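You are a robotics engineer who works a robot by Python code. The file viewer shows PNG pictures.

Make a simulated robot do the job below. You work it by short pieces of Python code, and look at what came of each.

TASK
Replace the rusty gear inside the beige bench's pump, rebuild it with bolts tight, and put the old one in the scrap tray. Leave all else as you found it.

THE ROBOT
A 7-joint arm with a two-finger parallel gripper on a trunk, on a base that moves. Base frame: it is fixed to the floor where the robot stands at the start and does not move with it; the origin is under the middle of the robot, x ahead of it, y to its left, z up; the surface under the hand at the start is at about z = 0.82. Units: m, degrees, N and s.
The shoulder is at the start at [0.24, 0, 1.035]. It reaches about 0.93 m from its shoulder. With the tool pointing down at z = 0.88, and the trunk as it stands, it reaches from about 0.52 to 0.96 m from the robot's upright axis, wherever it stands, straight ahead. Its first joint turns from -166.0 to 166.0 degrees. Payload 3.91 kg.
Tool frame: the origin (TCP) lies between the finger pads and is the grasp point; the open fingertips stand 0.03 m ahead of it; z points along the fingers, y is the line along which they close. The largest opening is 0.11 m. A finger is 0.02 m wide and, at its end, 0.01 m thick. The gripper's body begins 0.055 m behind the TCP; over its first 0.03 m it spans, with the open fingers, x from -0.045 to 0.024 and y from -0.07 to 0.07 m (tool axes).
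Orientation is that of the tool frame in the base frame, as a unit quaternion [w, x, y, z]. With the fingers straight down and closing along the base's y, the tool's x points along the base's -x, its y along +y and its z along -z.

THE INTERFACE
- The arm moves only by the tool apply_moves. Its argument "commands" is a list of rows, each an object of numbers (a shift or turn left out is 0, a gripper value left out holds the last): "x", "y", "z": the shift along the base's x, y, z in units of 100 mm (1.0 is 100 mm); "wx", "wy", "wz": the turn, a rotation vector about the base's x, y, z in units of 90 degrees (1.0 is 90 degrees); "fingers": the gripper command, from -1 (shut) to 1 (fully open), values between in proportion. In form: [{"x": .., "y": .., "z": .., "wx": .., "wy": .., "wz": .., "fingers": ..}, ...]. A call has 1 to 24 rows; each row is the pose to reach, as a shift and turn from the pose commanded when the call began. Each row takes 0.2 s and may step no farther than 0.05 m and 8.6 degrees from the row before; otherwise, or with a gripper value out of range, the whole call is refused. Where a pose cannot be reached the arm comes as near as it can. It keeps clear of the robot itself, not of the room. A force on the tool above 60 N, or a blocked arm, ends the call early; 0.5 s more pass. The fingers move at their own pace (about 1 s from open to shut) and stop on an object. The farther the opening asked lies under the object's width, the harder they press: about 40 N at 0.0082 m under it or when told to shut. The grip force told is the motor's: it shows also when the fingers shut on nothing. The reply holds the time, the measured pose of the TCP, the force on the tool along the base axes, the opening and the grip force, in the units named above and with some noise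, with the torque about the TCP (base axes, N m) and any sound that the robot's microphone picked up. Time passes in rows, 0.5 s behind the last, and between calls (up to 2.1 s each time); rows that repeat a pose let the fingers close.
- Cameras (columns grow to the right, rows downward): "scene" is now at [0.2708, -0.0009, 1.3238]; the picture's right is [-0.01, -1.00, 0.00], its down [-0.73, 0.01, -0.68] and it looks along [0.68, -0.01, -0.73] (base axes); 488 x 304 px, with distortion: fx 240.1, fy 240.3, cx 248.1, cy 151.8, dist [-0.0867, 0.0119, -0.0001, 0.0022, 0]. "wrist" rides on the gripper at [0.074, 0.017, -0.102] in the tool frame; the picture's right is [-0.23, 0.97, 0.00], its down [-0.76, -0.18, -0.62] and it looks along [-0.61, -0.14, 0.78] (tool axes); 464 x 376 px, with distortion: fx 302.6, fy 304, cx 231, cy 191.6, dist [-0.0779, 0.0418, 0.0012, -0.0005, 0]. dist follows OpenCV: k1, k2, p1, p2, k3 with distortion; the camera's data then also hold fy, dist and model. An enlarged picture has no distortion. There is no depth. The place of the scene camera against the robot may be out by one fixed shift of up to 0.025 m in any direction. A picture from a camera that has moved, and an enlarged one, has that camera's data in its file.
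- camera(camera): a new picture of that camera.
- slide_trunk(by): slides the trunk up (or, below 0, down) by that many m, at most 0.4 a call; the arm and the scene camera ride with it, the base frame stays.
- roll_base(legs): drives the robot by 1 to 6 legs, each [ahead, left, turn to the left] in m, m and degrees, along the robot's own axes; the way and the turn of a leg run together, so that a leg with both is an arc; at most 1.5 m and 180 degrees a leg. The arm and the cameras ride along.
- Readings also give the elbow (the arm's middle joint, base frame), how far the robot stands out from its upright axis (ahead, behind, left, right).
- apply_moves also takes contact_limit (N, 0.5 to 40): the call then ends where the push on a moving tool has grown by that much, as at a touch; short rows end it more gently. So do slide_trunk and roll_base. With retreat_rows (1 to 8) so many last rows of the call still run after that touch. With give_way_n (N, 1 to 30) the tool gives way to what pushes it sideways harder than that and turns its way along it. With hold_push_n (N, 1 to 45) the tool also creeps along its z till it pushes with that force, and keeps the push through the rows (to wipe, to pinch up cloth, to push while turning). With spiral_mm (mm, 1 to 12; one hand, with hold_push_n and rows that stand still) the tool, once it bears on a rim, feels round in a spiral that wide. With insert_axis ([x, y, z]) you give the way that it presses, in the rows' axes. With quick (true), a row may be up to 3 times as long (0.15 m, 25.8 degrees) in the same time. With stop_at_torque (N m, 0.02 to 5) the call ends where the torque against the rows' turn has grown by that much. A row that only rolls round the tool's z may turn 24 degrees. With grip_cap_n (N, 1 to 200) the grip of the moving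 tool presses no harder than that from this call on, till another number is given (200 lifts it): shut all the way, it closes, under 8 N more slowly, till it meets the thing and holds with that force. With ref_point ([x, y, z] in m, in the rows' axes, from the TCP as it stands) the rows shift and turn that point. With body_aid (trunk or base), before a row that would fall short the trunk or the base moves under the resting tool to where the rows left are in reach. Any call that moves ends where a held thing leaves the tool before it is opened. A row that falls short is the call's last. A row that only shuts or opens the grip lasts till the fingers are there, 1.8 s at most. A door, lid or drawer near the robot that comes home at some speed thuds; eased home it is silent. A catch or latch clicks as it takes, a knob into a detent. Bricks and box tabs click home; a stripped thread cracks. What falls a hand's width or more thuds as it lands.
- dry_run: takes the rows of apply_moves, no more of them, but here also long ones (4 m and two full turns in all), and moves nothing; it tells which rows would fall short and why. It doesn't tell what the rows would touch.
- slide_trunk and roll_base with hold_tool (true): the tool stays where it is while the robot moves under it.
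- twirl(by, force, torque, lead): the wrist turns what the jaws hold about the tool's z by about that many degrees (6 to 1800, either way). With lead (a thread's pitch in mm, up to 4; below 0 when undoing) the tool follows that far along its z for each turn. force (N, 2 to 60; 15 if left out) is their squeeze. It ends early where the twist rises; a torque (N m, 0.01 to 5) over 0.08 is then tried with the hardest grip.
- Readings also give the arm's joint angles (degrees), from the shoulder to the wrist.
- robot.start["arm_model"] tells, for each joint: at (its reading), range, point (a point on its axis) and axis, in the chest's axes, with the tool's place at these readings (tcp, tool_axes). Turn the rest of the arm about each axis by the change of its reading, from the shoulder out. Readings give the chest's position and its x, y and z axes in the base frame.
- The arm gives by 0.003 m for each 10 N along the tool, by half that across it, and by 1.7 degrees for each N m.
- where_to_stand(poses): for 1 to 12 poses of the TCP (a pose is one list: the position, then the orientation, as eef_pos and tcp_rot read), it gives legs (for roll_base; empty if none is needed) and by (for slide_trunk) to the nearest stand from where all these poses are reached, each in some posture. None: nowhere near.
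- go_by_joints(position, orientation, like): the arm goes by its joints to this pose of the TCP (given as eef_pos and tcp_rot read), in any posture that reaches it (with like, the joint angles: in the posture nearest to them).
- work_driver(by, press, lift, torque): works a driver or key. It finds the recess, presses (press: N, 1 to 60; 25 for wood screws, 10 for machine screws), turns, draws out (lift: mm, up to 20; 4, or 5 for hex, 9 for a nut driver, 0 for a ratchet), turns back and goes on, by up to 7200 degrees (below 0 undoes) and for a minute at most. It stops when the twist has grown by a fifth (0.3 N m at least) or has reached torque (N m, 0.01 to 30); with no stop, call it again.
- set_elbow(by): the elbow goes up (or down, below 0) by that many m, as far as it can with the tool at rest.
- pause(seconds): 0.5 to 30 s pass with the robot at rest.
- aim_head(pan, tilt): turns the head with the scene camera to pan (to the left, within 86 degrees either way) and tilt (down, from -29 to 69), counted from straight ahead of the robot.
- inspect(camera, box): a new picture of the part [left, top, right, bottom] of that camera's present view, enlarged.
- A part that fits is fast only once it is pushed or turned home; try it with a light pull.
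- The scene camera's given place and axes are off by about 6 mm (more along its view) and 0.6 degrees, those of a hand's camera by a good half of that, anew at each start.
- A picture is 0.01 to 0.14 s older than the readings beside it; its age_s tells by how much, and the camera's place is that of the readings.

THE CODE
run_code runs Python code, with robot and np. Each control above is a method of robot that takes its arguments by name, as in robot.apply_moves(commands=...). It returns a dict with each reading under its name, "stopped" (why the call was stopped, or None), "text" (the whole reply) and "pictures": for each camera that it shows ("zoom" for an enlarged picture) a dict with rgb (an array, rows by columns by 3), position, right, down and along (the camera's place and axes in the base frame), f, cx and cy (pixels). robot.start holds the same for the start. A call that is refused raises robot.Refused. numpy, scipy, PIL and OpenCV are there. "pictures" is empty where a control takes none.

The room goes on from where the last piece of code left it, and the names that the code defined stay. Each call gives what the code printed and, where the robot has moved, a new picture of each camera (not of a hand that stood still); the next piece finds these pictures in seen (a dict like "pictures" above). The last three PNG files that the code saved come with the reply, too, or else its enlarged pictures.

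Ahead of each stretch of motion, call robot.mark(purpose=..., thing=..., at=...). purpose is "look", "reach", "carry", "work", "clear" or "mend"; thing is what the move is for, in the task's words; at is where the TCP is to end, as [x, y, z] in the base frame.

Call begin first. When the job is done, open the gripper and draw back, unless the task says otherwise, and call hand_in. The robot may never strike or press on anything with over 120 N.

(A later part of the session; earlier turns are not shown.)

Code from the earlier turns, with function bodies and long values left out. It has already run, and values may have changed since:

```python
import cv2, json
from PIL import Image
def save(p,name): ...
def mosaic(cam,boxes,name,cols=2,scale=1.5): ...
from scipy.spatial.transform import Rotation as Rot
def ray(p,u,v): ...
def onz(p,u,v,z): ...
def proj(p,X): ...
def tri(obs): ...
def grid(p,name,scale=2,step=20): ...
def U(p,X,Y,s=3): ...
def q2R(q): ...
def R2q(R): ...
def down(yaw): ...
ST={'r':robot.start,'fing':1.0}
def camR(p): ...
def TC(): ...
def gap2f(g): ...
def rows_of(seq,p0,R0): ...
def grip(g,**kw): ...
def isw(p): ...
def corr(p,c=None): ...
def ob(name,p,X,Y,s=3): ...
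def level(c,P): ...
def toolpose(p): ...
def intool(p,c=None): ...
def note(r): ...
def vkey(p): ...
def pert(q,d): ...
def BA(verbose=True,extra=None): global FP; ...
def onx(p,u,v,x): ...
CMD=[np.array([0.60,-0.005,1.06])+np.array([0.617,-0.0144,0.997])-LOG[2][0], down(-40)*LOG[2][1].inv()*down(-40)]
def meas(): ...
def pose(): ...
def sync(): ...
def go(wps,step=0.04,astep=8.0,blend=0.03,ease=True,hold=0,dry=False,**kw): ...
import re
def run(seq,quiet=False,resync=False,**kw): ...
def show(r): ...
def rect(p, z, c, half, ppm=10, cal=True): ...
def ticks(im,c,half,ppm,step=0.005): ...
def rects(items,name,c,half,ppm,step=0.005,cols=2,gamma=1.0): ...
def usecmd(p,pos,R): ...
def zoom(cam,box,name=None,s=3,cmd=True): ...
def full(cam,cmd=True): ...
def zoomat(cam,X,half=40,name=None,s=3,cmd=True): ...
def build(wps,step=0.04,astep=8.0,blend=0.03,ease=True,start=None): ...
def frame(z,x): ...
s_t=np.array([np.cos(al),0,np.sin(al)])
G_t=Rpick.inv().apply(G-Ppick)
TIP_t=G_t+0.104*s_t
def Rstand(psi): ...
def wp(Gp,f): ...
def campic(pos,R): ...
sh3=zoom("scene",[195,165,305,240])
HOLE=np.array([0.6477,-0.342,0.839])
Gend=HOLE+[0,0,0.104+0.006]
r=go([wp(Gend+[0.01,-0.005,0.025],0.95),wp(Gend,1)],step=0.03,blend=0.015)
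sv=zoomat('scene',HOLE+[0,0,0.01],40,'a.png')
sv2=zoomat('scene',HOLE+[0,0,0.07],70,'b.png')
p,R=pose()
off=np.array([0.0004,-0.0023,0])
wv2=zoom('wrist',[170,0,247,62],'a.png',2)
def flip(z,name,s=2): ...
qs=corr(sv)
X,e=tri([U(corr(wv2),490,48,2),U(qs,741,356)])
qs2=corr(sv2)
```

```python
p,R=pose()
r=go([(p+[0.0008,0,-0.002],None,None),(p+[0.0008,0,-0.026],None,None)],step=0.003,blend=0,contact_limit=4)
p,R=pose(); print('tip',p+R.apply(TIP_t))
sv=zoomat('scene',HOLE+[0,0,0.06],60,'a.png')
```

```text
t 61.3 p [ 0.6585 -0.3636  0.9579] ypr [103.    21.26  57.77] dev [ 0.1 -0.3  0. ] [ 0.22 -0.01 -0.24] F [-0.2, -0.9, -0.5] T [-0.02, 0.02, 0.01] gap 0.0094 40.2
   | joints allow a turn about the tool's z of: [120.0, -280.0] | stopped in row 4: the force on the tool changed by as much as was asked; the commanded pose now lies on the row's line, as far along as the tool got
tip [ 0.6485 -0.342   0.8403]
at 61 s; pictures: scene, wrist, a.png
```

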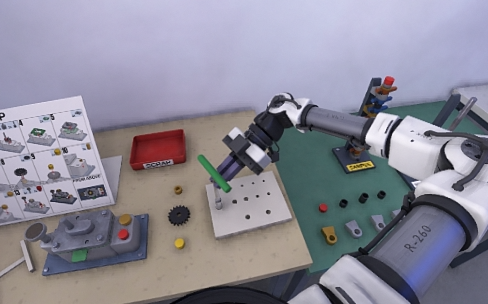

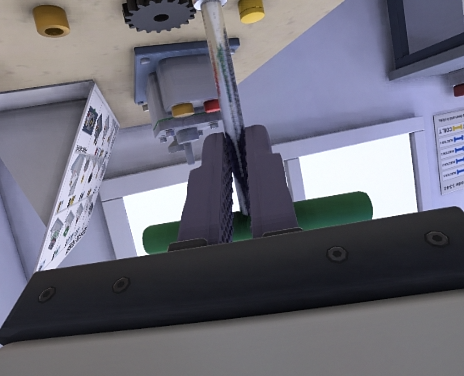

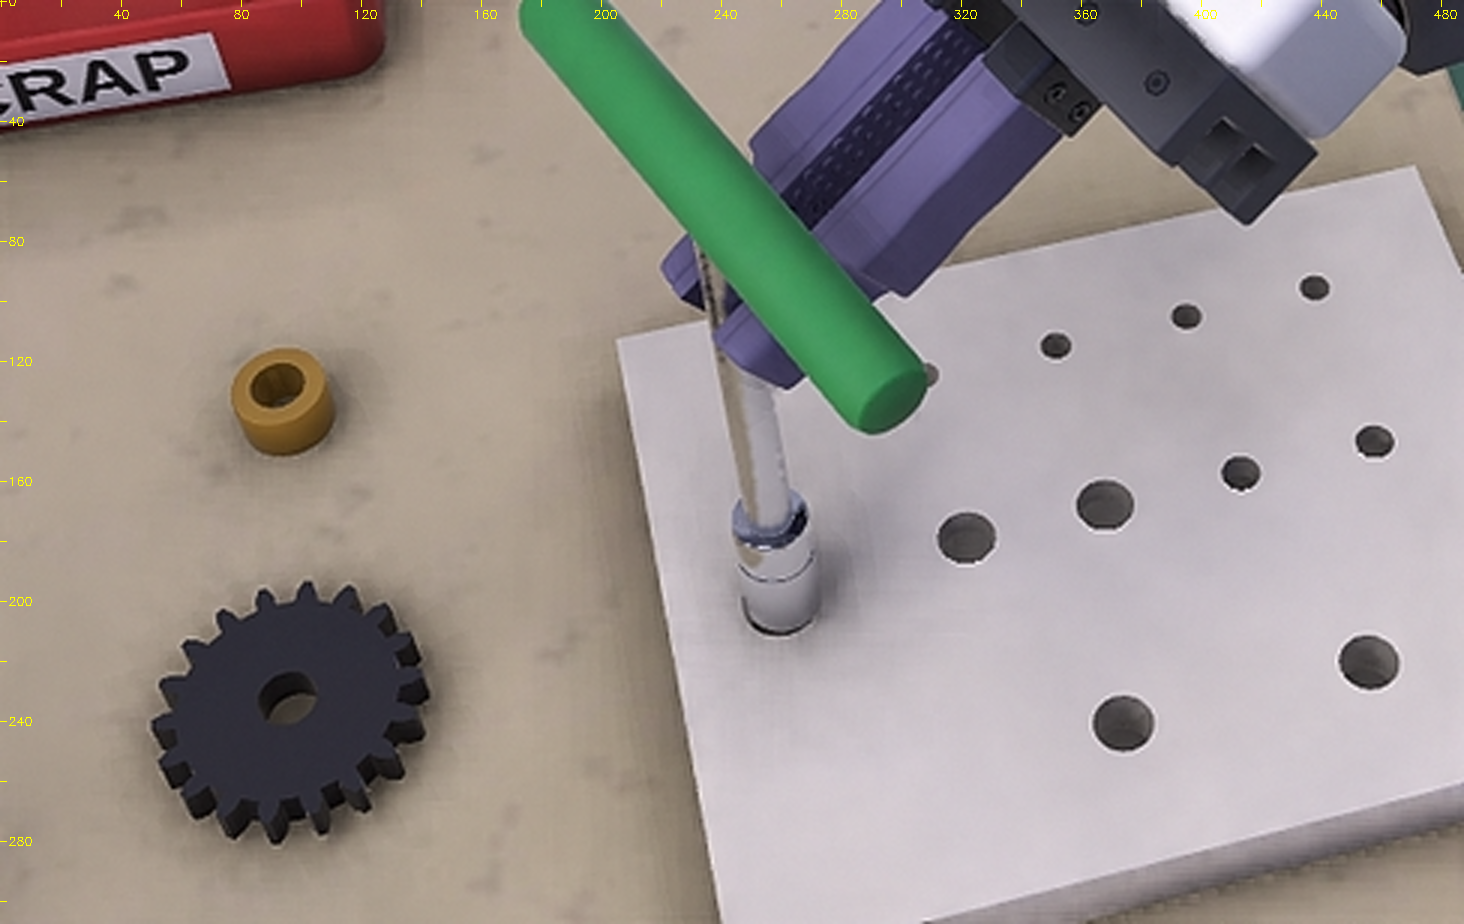

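```python
sv=zoomat('scene',HOLE+[0,0,0.01],40)
def avgzoom(cam,X,half,n=6,cmd=True):
    zs=[zoomat(cam,X,half,cmd=cmd) for i in range(n)]; z=dict(zs[0]); z['rgb']=np.mean([np.asarray(a['rgb'],float) for a in zs],0); return z
sv=avgzoom('scene',HOLE+[0,0,0.01],40)
rects([(sv,0.839),(sh3,0.839)],'a.png',HOLE+off,0.015,22,0.002,cols=2)
wv3=zoom('wrist',[170,0,247,62],'b.png',2)
```

```text
at 61 s; pictures: a.png, b.png
```

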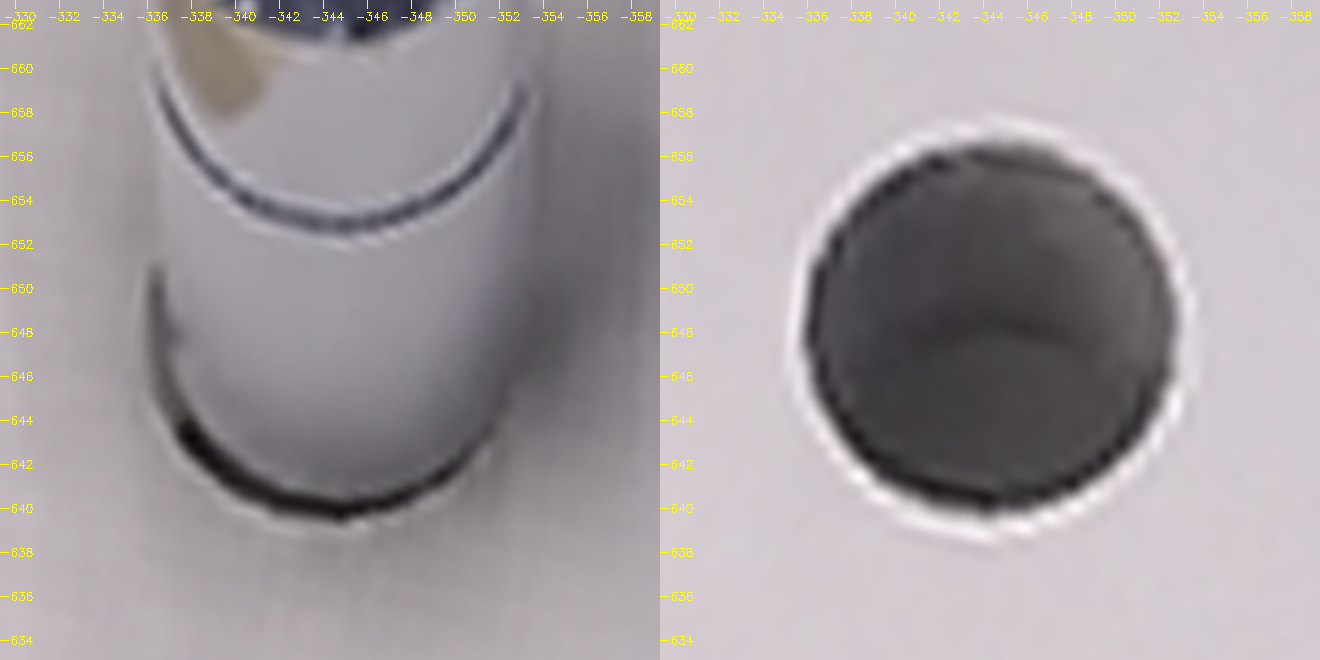

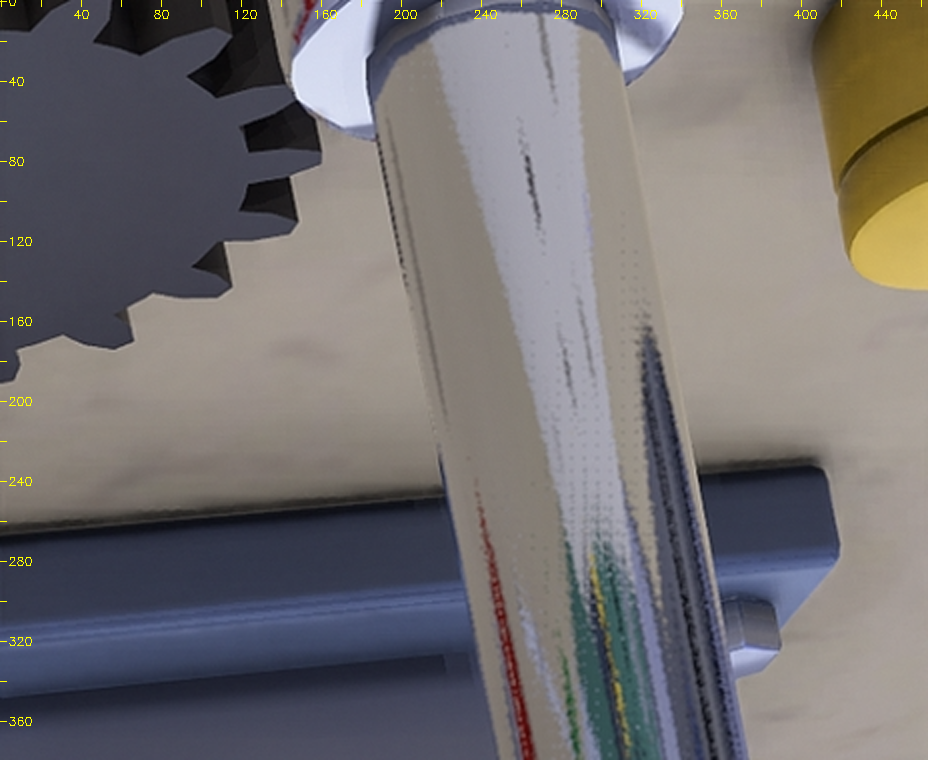

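```python
p,R=pose(); d=np.array([-0.0005,0.0006,0])
r=go([(p+d+[0,0,0.0005],None,None),(p+d+[0,0,-0.022],None,None)],step=0.003,blend=0,contact_limit=4,ease=False)
p,R=pose(); print('tip',p+R.apply(TIP_t))
sv=zoomat('scene',HOLE+[0,0,0.06],60,'a.png',2)
```

```text
t 62.4 p [ 0.6585 -0.3634  0.9578] ypr [103.03  21.23  57.54] dev [ 0.1 -0.1 -0.1] [ 0.01 -0.06 -0.25] F [-0.1, -0.9, 0.2] T [-0.04, 0.01, 0.0] gap 0.0094 40.1
   | joints allow a turn about the tool's z of: [120.0, -280.0] | stopped in row 3: the force on the tool changed by as much as was asked; the commanded pose now lies on the row's line, as far along as the tool got
tip [ 0.6485 -0.342   0.8402]
at 62 s; pictures: scene, wrist, a.png
```

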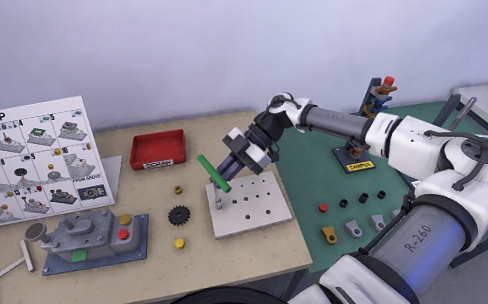

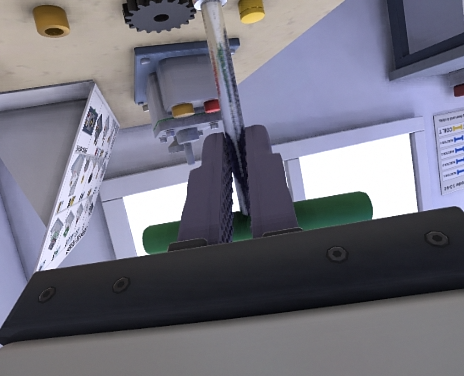

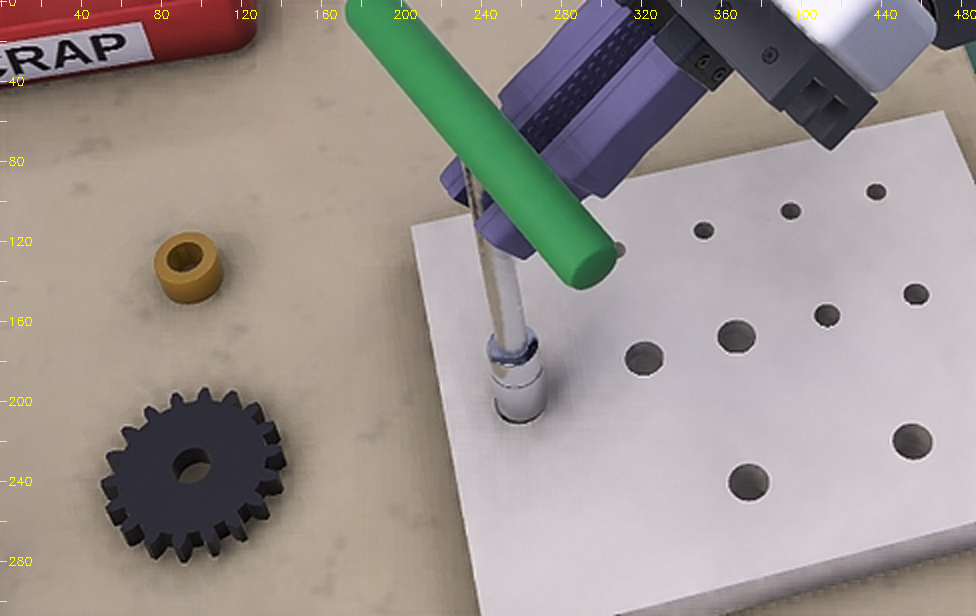

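```python
sv_=avgzoom('scene',HOLE+[0,0,0.01],40)
rects([(sv,0.839),(sv_,0.839)],'a.png',HOLE+off,0.015,22,0.002,cols=2)
wv4=zoom('wrist',[170,0,247,62],'b.png',2)
```

```text
at 62 s; pictures: a.png, b.png
```

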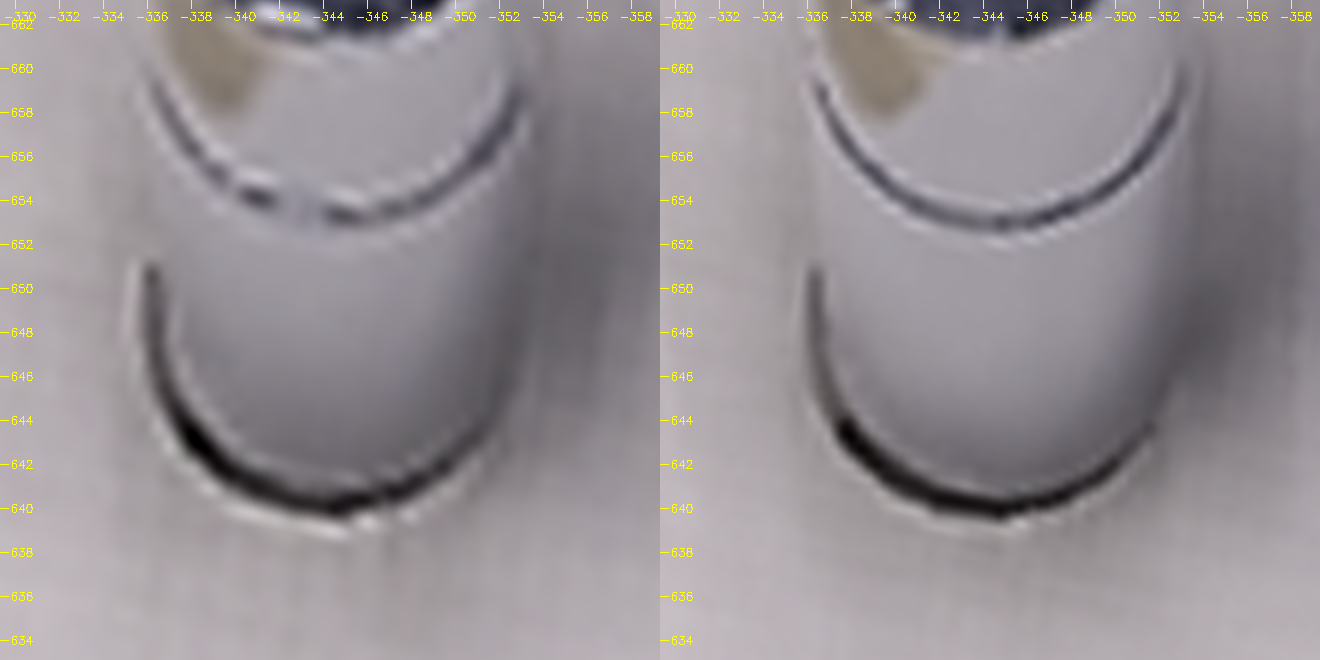

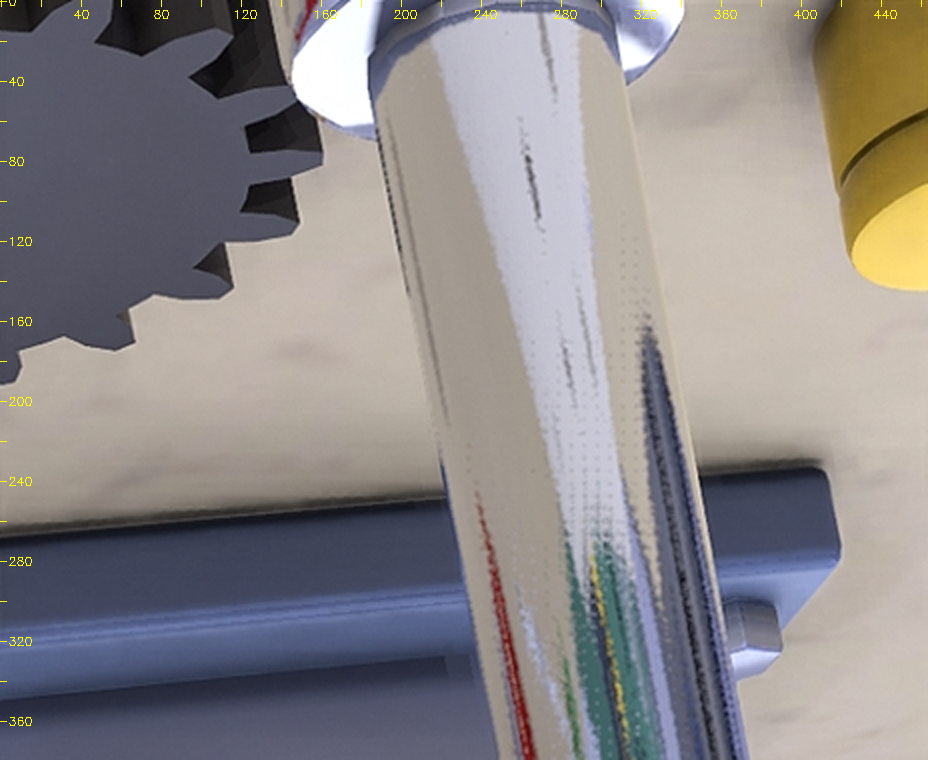

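```python
def line(p0,p1,R,step):
    n=max(1,int(np.ceil(np.linalg.norm(np.array(p1)-p0)/step))); return [(np.array(p0)+(np.array(p1)-p0)*(i+1)/n,R,ST['fing']) for i in range(n)]
p,R=pose(); a=p+np.array([-0.0005,0.0006,0.0012])
r=run([(a,R,ST['fing'])]+line(a,a+[0,0,-0.022],R,0.002),contact_limit=4)
p,R=pose(); print('tip',p+R.apply(TIP_t))
sv=zoomat('scene',HOLE+[0,0,0.06],60,'a.png',2)
```

```text
t 63.7 p [ 0.6586 -0.363   0.9581] ypr [103.    21.26  57.77] dev [0.3 0.2 0. ] [ 0.22 -0.01 -0.24] F [-0.6, 0.1, -0.2] T [0.02, -0.01, -0.02] gap 0.0094 39.9
   | joints allow a turn about the tool's z of: [120.0, -280.0] | stopped in row 4: the force on the tool changed by as much as was asked; the commanded pose now lies on the row's line, as far along as the tool got
tip [ 0.6484 -0.3418  0.8405]
at 64 s; pictures: scene, wrist, a.png
```

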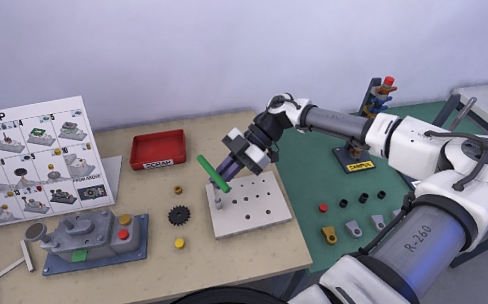

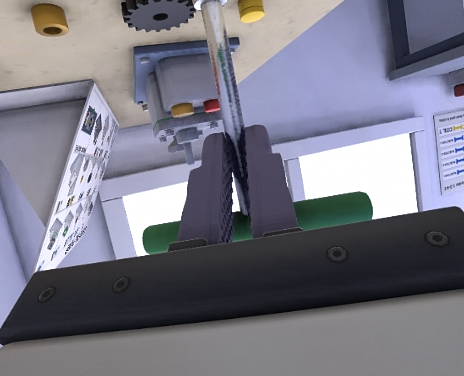

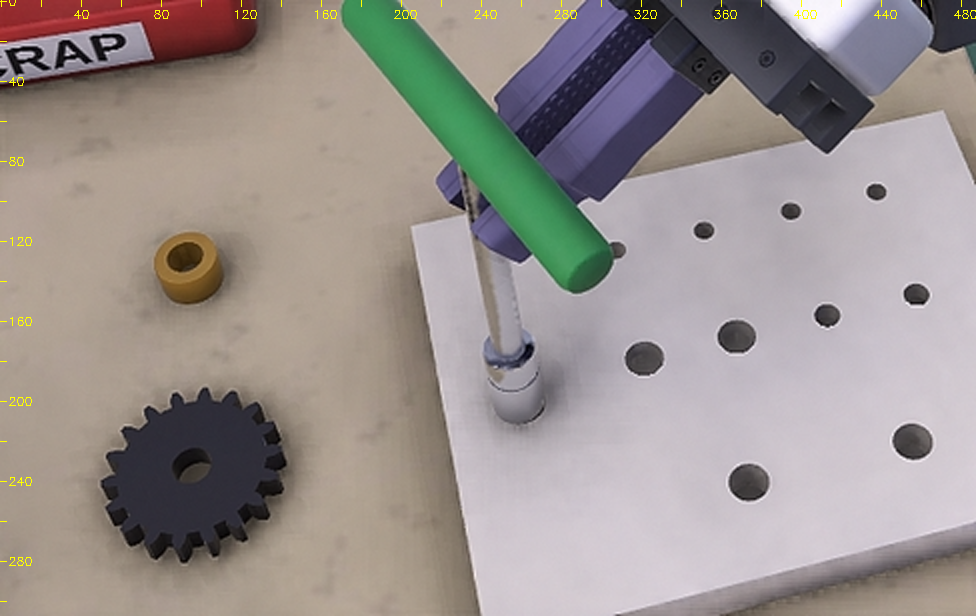

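```python
sv3=avgzoom('scene',HOLE+[0,0,0.01],40)
rects([(sv_,0.839),(sv3,0.839)],'a.png',HOLE+off,0.015,22,0.002,cols=2)
wv5=zoom('wrist',[170,0,247,62],'b.png',2)
```

```text
at 64 s; pictures: a.png, b.png
```

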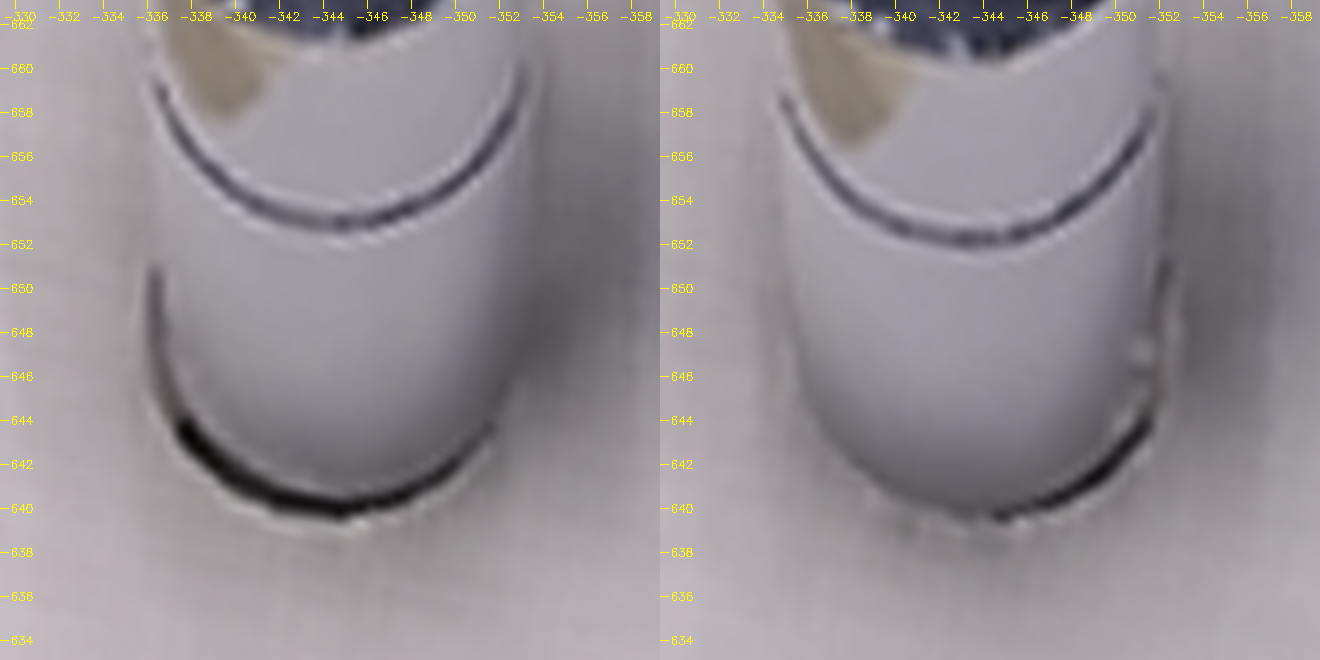

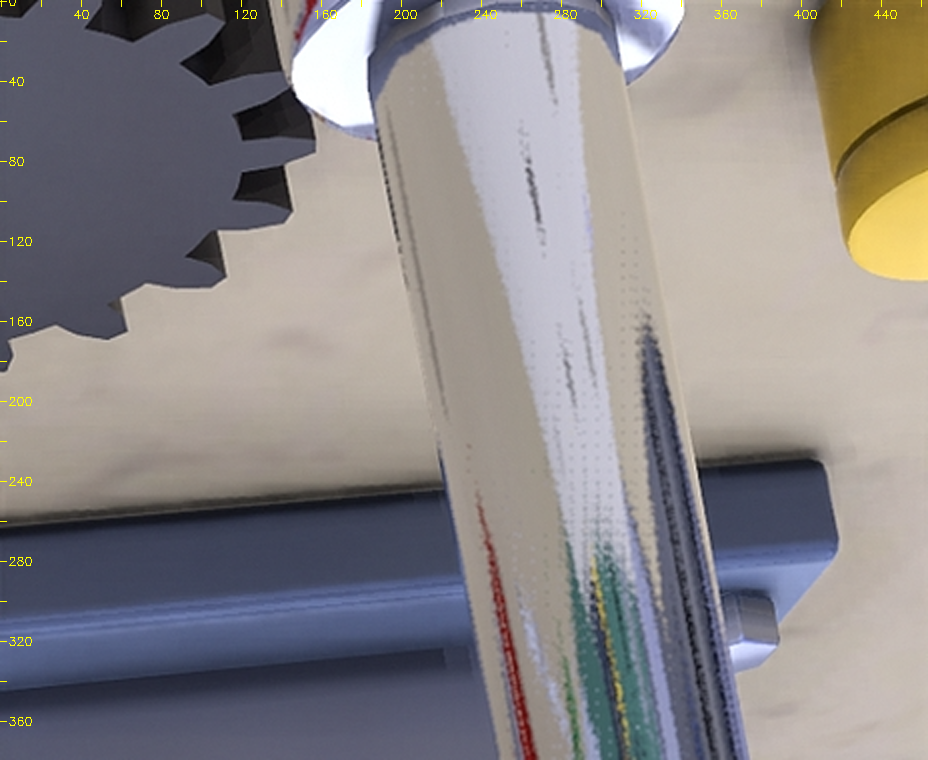

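```python
def run(seq,quiet=False,resync=False,**kw):
    while seq:
        part,seq=seq[:24],seq[24:]
        p0,R0=pose()
        r=note(robot.apply_moves(commands=rows_of(part,p0,R0),**kw))
        ST['fing']=part[-1][2]; CMD[0],CMD[1]=np.array(part[-1][0]),part[-1][1]
        if r['stopped']: break
    if r['stopped'] and "row's line" in r['stopped']:
        pm,Rm=meas(); L=[(p0,R0)]+[(a,b) for a,b,_ in part]
        m=re.search(r'row (\d+)',r['stopped']); k=int(m.group(1)) if m else len(part)
        k=min(k,len(part))
        while k>1 and np.linalg.norm(L[k][0]-L[k-1][0])<1e-6 and (L[k][1]*L[k-1][1].inv()).magnitude()<1e-6: k-=1
        (a,Ra),(b,Rb)=L[k-1],L[k]; dr=(Rb*Ra.inv()).as_rotvec()
        v=np.r_[b-a,0.1*dr]; w=np.r_[pm-a,0.1*(Rm*Ra.inv()).as_rotvec()]; s=v@w/(v@v)
        CMD[0],CMD[1]=a+(b-a)*s,Rot.from_rotvec(dr*s)*Ra
        if not quiet: show(r)
    else:
        if not quiet: show(r)
        if r['stopped'] or resync: sync()
    return r
CMD[0][:2]=np.array([0.6585,-0.3633])+0  # placeholder, set properly below
ph=wp(Gend,1)[0]; CMD[0]=np.array([ph[0]+0.0008-0.001,ph[1]+0.0012,meas()[0][2]]); print(CMD[0],meas()[0])
p,R=pose(); a=p+np.array([0.0003,-0.0007,0.003])
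r=run([(a,R,ST['fing'])]+line(a,a+[0,0,-0.024],R,0.002),contact_limit=4)
p,R=pose(); print('tip',p+R.apply(TIP_t))
sv=zoomat('scene',HOLE+[0,0,0.06],60,'a.png',2)
```

```text
[ 0.6575 -0.3621  0.9581] [ 0.6586 -0.363   0.9581]
t 65.2 p [ 0.6592 -0.3637  0.9585] ypr [102.92  21.4   57.77] dev [ 1.5 -0.8  0. ] [ 0.19  0.13 -0.16] F [0.3, -0.1, 0.0] T [-0.01, 0.0, -0.01] gap 0.0094 40.1
   | joints allow a turn about the tool's z of: [120.0, -280.0] | stopped in row 5: the force on the tool changed by as much as was asked; the commanded pose now lies on the row's line, as far along as the tool got
tip [ 0.6478 -0.3415  0.8409]
at 65 s; pictures: scene, wrist, a.png
```

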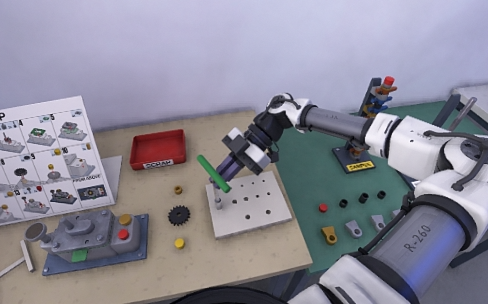

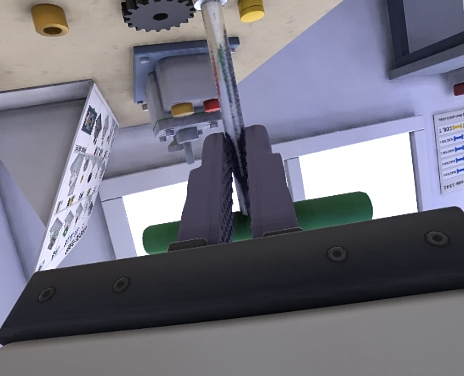

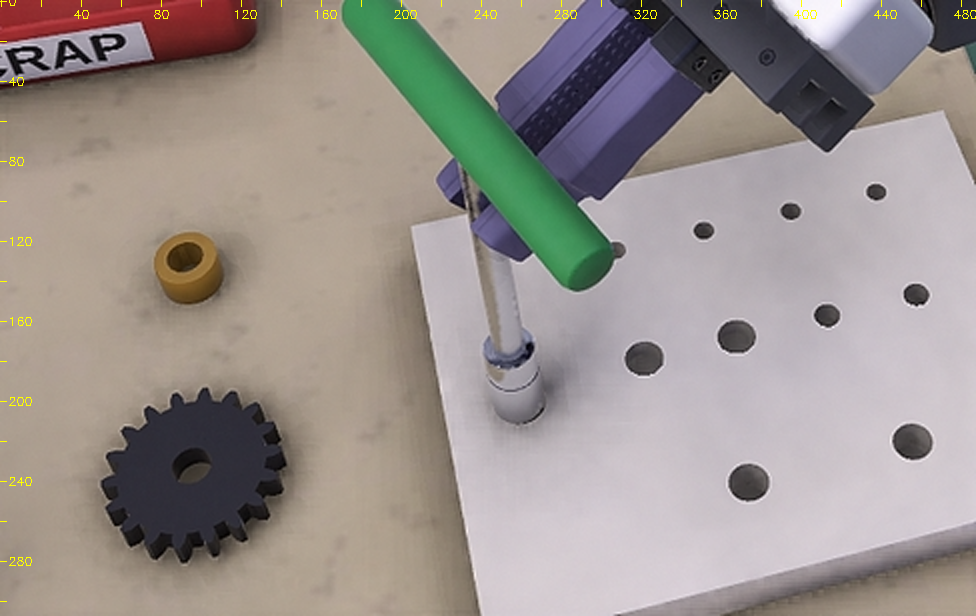

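```python
sv4=avgzoom('scene',HOLE+[0,0,0.01],40)
rects([(sv3,0.839),(sv4,0.839)],'a.png',HOLE+off,0.015,22,0.002,cols=2)
wv6=zoom('wrist',[170,0,247,62],'b.png',2)
print(ST['r']['text'])
```

```text
clock: 65.2
eef_pos: [0.6594, -0.3636, 0.9581]
tcp_rot: [-0.27, 0.729, -0.466, -0.423]
force: [0.3, -0.1, 0.0]
ft_torque: [-0.01, 0.0, -0.01]
finger_gap: 0.0094
finger_force: 40.1
joint angles: [74.5, 97.5, -106.5, 106.4, -24.6, 76.6, 76.9]
elbow: [0.4195, -0.6683, 1.168]
joints allow a turn about the tool's z of: [120.0, -280.0]
trunk travel left (down, up): [-0.647, 0.035]
robot x, y, heading: [0.0511, -0.3336, 0.2]
stands out: [0.729, 0.34, 0.34, 0.408]
chest position: [0.1909, -0.3315, 1.1312]
chest axes: [[1.0, 0.0015, 0.0], [-0.0015, 1.0, 0.0], [0.0, 0.0, 1.0]]
head pan, tilt: [-11.9, 47.0]
stopped in row 5: the force on the tool changed by as much as was asked; the commanded pose now lies on the row's line, as far along as the tool got
at 65 s; pictures: a.png, b.png
```

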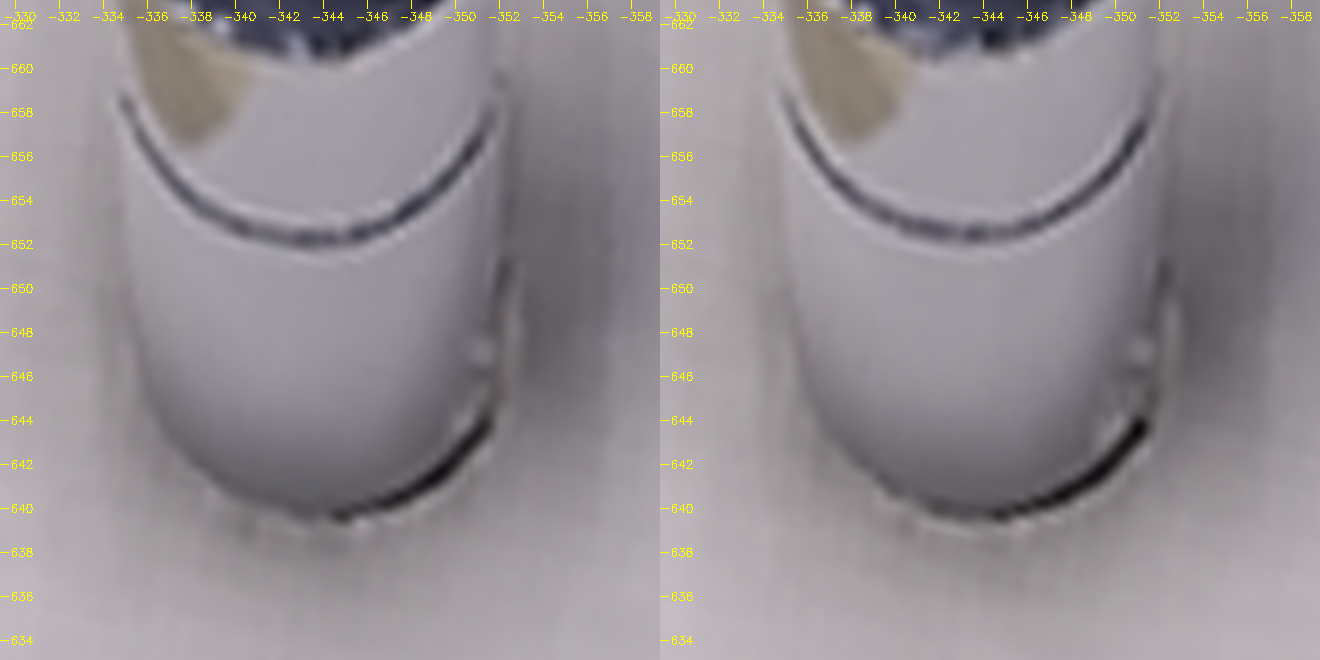

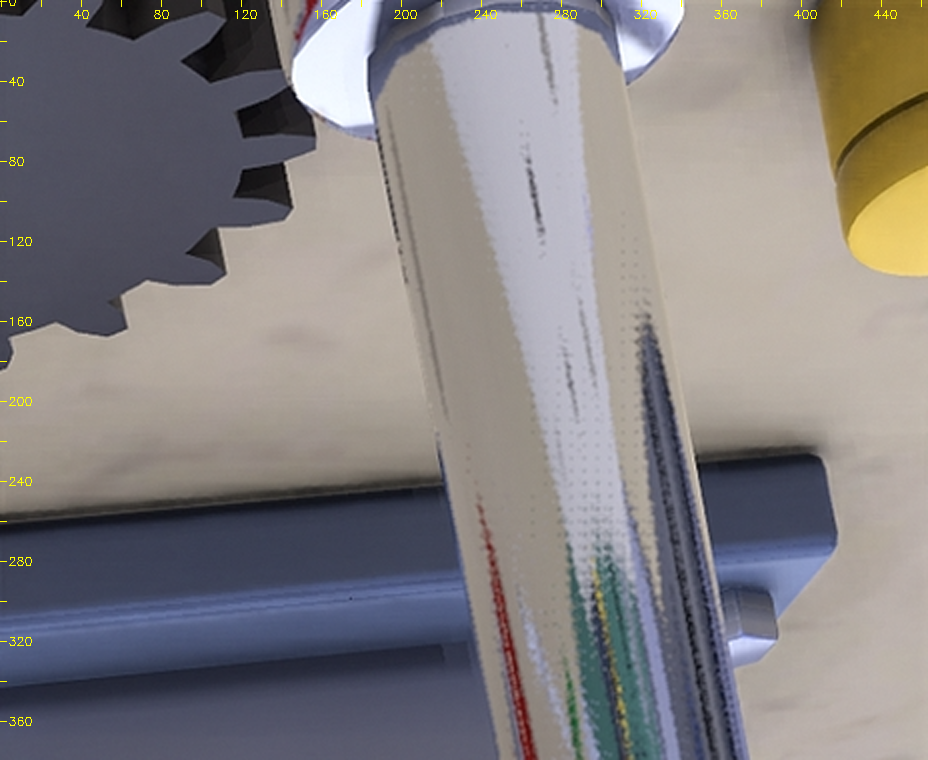

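```python
p,R=pose()
r=run([(p,R,ST['fing'])]*3,hold_push_n=4,spiral_mm=2.5,insert_axis=[0,0,-1],resync=True)
p,R=pose(); print('tip',p+R.apply(TIP_t))
sv=zoomat('scene',HOLE+[0,0,0.06],60,'a.png',2)
wv7=zoom('wrist',[170,0,247,62],'b.png',2)
```

```text
t 72.7 p [ 0.6592 -0.3668  0.9442] ypr [103.01  20.72  57.79] dev [  1.5  -4.  -14.3] [ 0.25 -0.31 -0.69] F [0.2, 0.6, -0.3] T [0.0, -0.01, 0.0] gap 0.0094 40.0
   | mean force: [0.15, 0.04, 1.12] | joints allow a turn about the tool's z of: [130.0, -280.0] | the tool went since the first touch: [0.0011, -0.0032, -0.0149] | stopped in row 3: it sank and bears again, or is held from two sides; the commanded pose is now the measured one
tip [ 0.6502 -0.3449  0.8266]
at 73 s; pictures: scene, wrist, a.png, b.png
```

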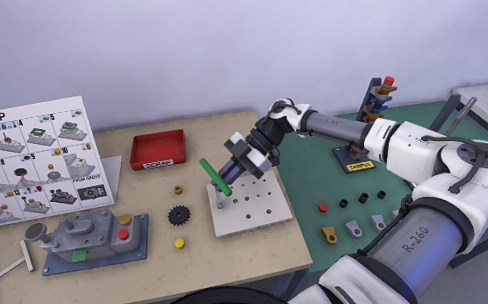

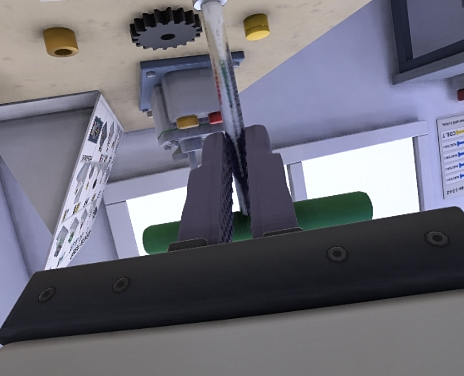

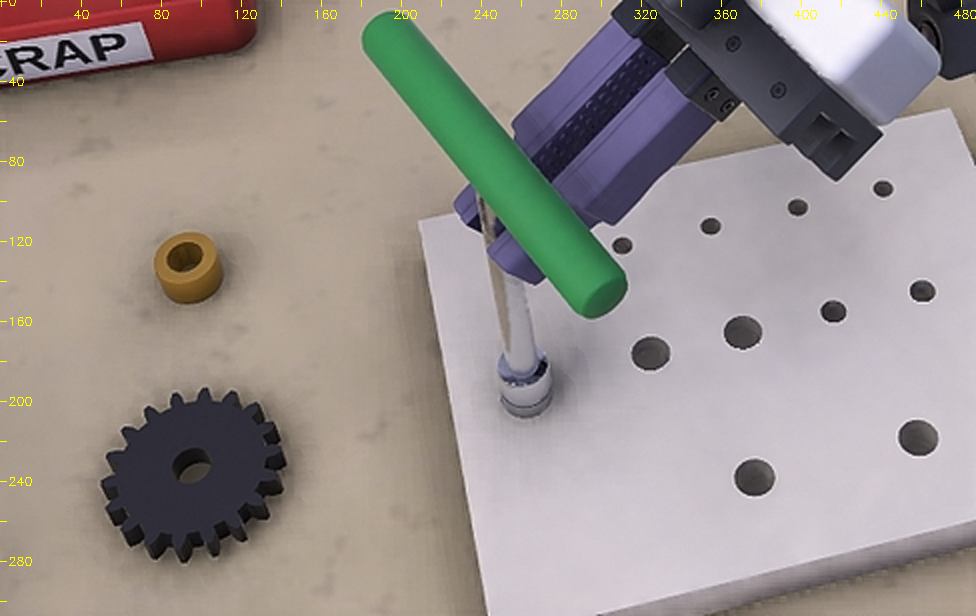

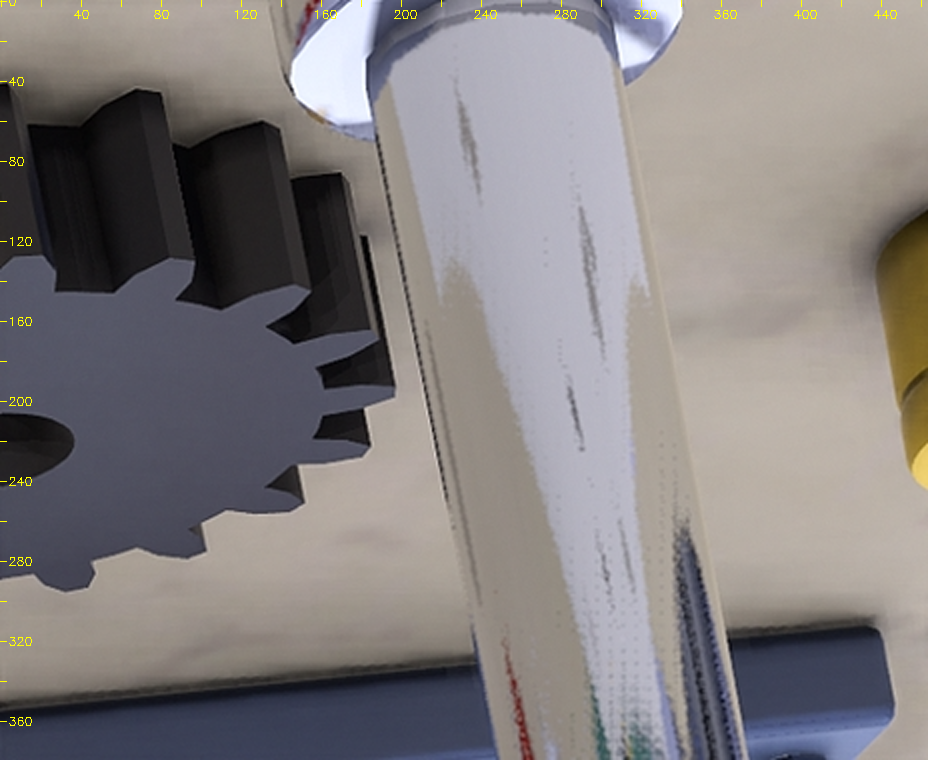

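```python
STAND=pose(); HOLE2=STAND[0]+STAND[1].apply(TIP_t); print(HOLE2)
HCs=STAND[0]+STAND[1].apply(G_t-0.04*s_t); print('handle',HCs)
robot.mark(purpose="clear",thing="T-handle wrench, standing in the holder",at=list(STAND[0]-STAND[1].apply([0,0,0.05])))
grip(0.035)
DEV=[]
def logdev():
    p,R=meas(); DEV.append(np.r_[p-CMD[0],(CMD[1].inv()*R).as_rotvec()]); d=np.mean(DEV,0); print('  mean dev n=%d'%len(DEV),(d[:3]*1000).round(2),np.degrees(d[3:]).round(2))
p,R=pose(); zt=R.apply([0,0,1])
RT=down(-155); rv2=(RT*R.inv()).as_rotvec(); print(np.degrees(np.linalg.norm(rv2)))
Rf=lambda f:Rot.from_rotvec(rv2*f)*R
wps=[(p-zt*0.045,R,None),(np.array([0.668,-0.395,1.03]),Rf(0.35),None),(np.array([HCs[0],HCs[1]-0.005,1.045]),Rf(0.9),None),(np.array([HCs[0],HCs[1],1.025]),RT,None)]
seq=build(wps,step=0.03,blend=0.015)
# clearance of the fingertips from the handle
hd=np.array([np.cos(np.radians(25)),np.sin(np.radians(25)),0])
for a,Ra,f in seq:
    pts_=np.array([[sx*0.01,sy*y,z] for sx in(-1,1) for sy in(-1,1) for y in (0.0175,0.03) for z in (0.03,0.01,-0.01,-0.03)]); W=a+Ra.apply(pts_)
    t=np.clip((W-HCs)@hd,-0.06,0.06); print(round(np.linalg.norm(W-HCs-t[:,None]*hd,axis=1).min()-0.008,3),end=' ')
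go(wps,step=0.03,blend=0.015,dry=True)
```

```text
[ 0.6502 -0.3449  0.8266]
handle [ 0.6494 -0.3455  0.9706]
t 73.5 p [ 0.6591 -0.3668  0.9442] ypr [103.08  20.74  57.73] dev [-0.1 -0.   0. ] [-0.03 -0.05  0.05] F [0.2, 0.4, 0.5] T [0.04, 0.03, 0.03] gap 0.0354 0.2
   | mean force: [0.01, 0.3, -0.01] | joints allow a turn about the tool's z of: [130.0, -280.0]
104.88490509129325
0.017 0.024 0.019 0.02 0.026 0.031 0.035 0.034 0.033 0.032 0.033 0.034 0.036 0.038 0.027 0.022 16 rows: every row is in reach
at 74 s; pictures: scene, wrist
```

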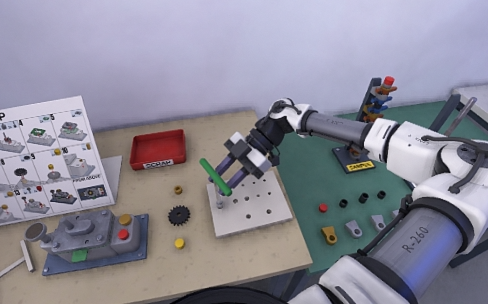

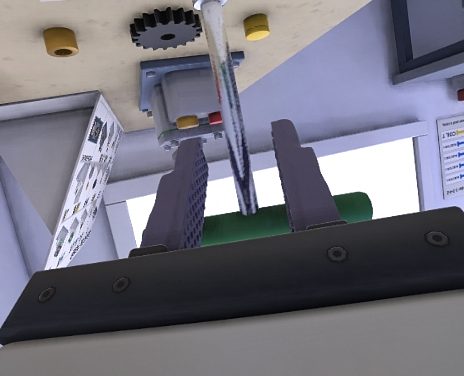

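```python
wst=zoom('wrist',[130,0,390,260])
robot.mark(purpose="reach",thing="T-handle wrench's handle, from above",at=list(HCs))
r=run(seq); logdev(); print(r['joint angles'],r['elbow'])
wt=zoom('wrist',[100,0,360,230],'a.png',2); stt=zoomat('scene',HCs+[0,0,-0.06],70,'b.png',2)
rects([(wt,HCs[2]),(stt,HCs[2])],'c.png',HCs,0.065,5,0.01,cols=2)
```

```text
t 77.6 p [ 0.6505 -0.3463  1.0243] ypr [-154.82   -0.17    0.27] dev [ 1.1 -0.8 -0.7] [ 0.27 -0.17  0.18] F [0.5, -0.5, 0.6] T [0.04, 0.0, 0.01] gap 0.0354 0.0
   | joints allow a turn about the tool's z of: [80.0, -210.0]
  mean dev n=1 [ 1.14 -0.83 -0.66] [ 0.17  0.27 -0.18]
[70.2, 108.4, -81.3, 129.2, -70.2, 84.7, 34.5] [0.4383, -0.641, 1.2509]
at 78 s; pictures: scene, wrist, a.png, b.png, c.png
```

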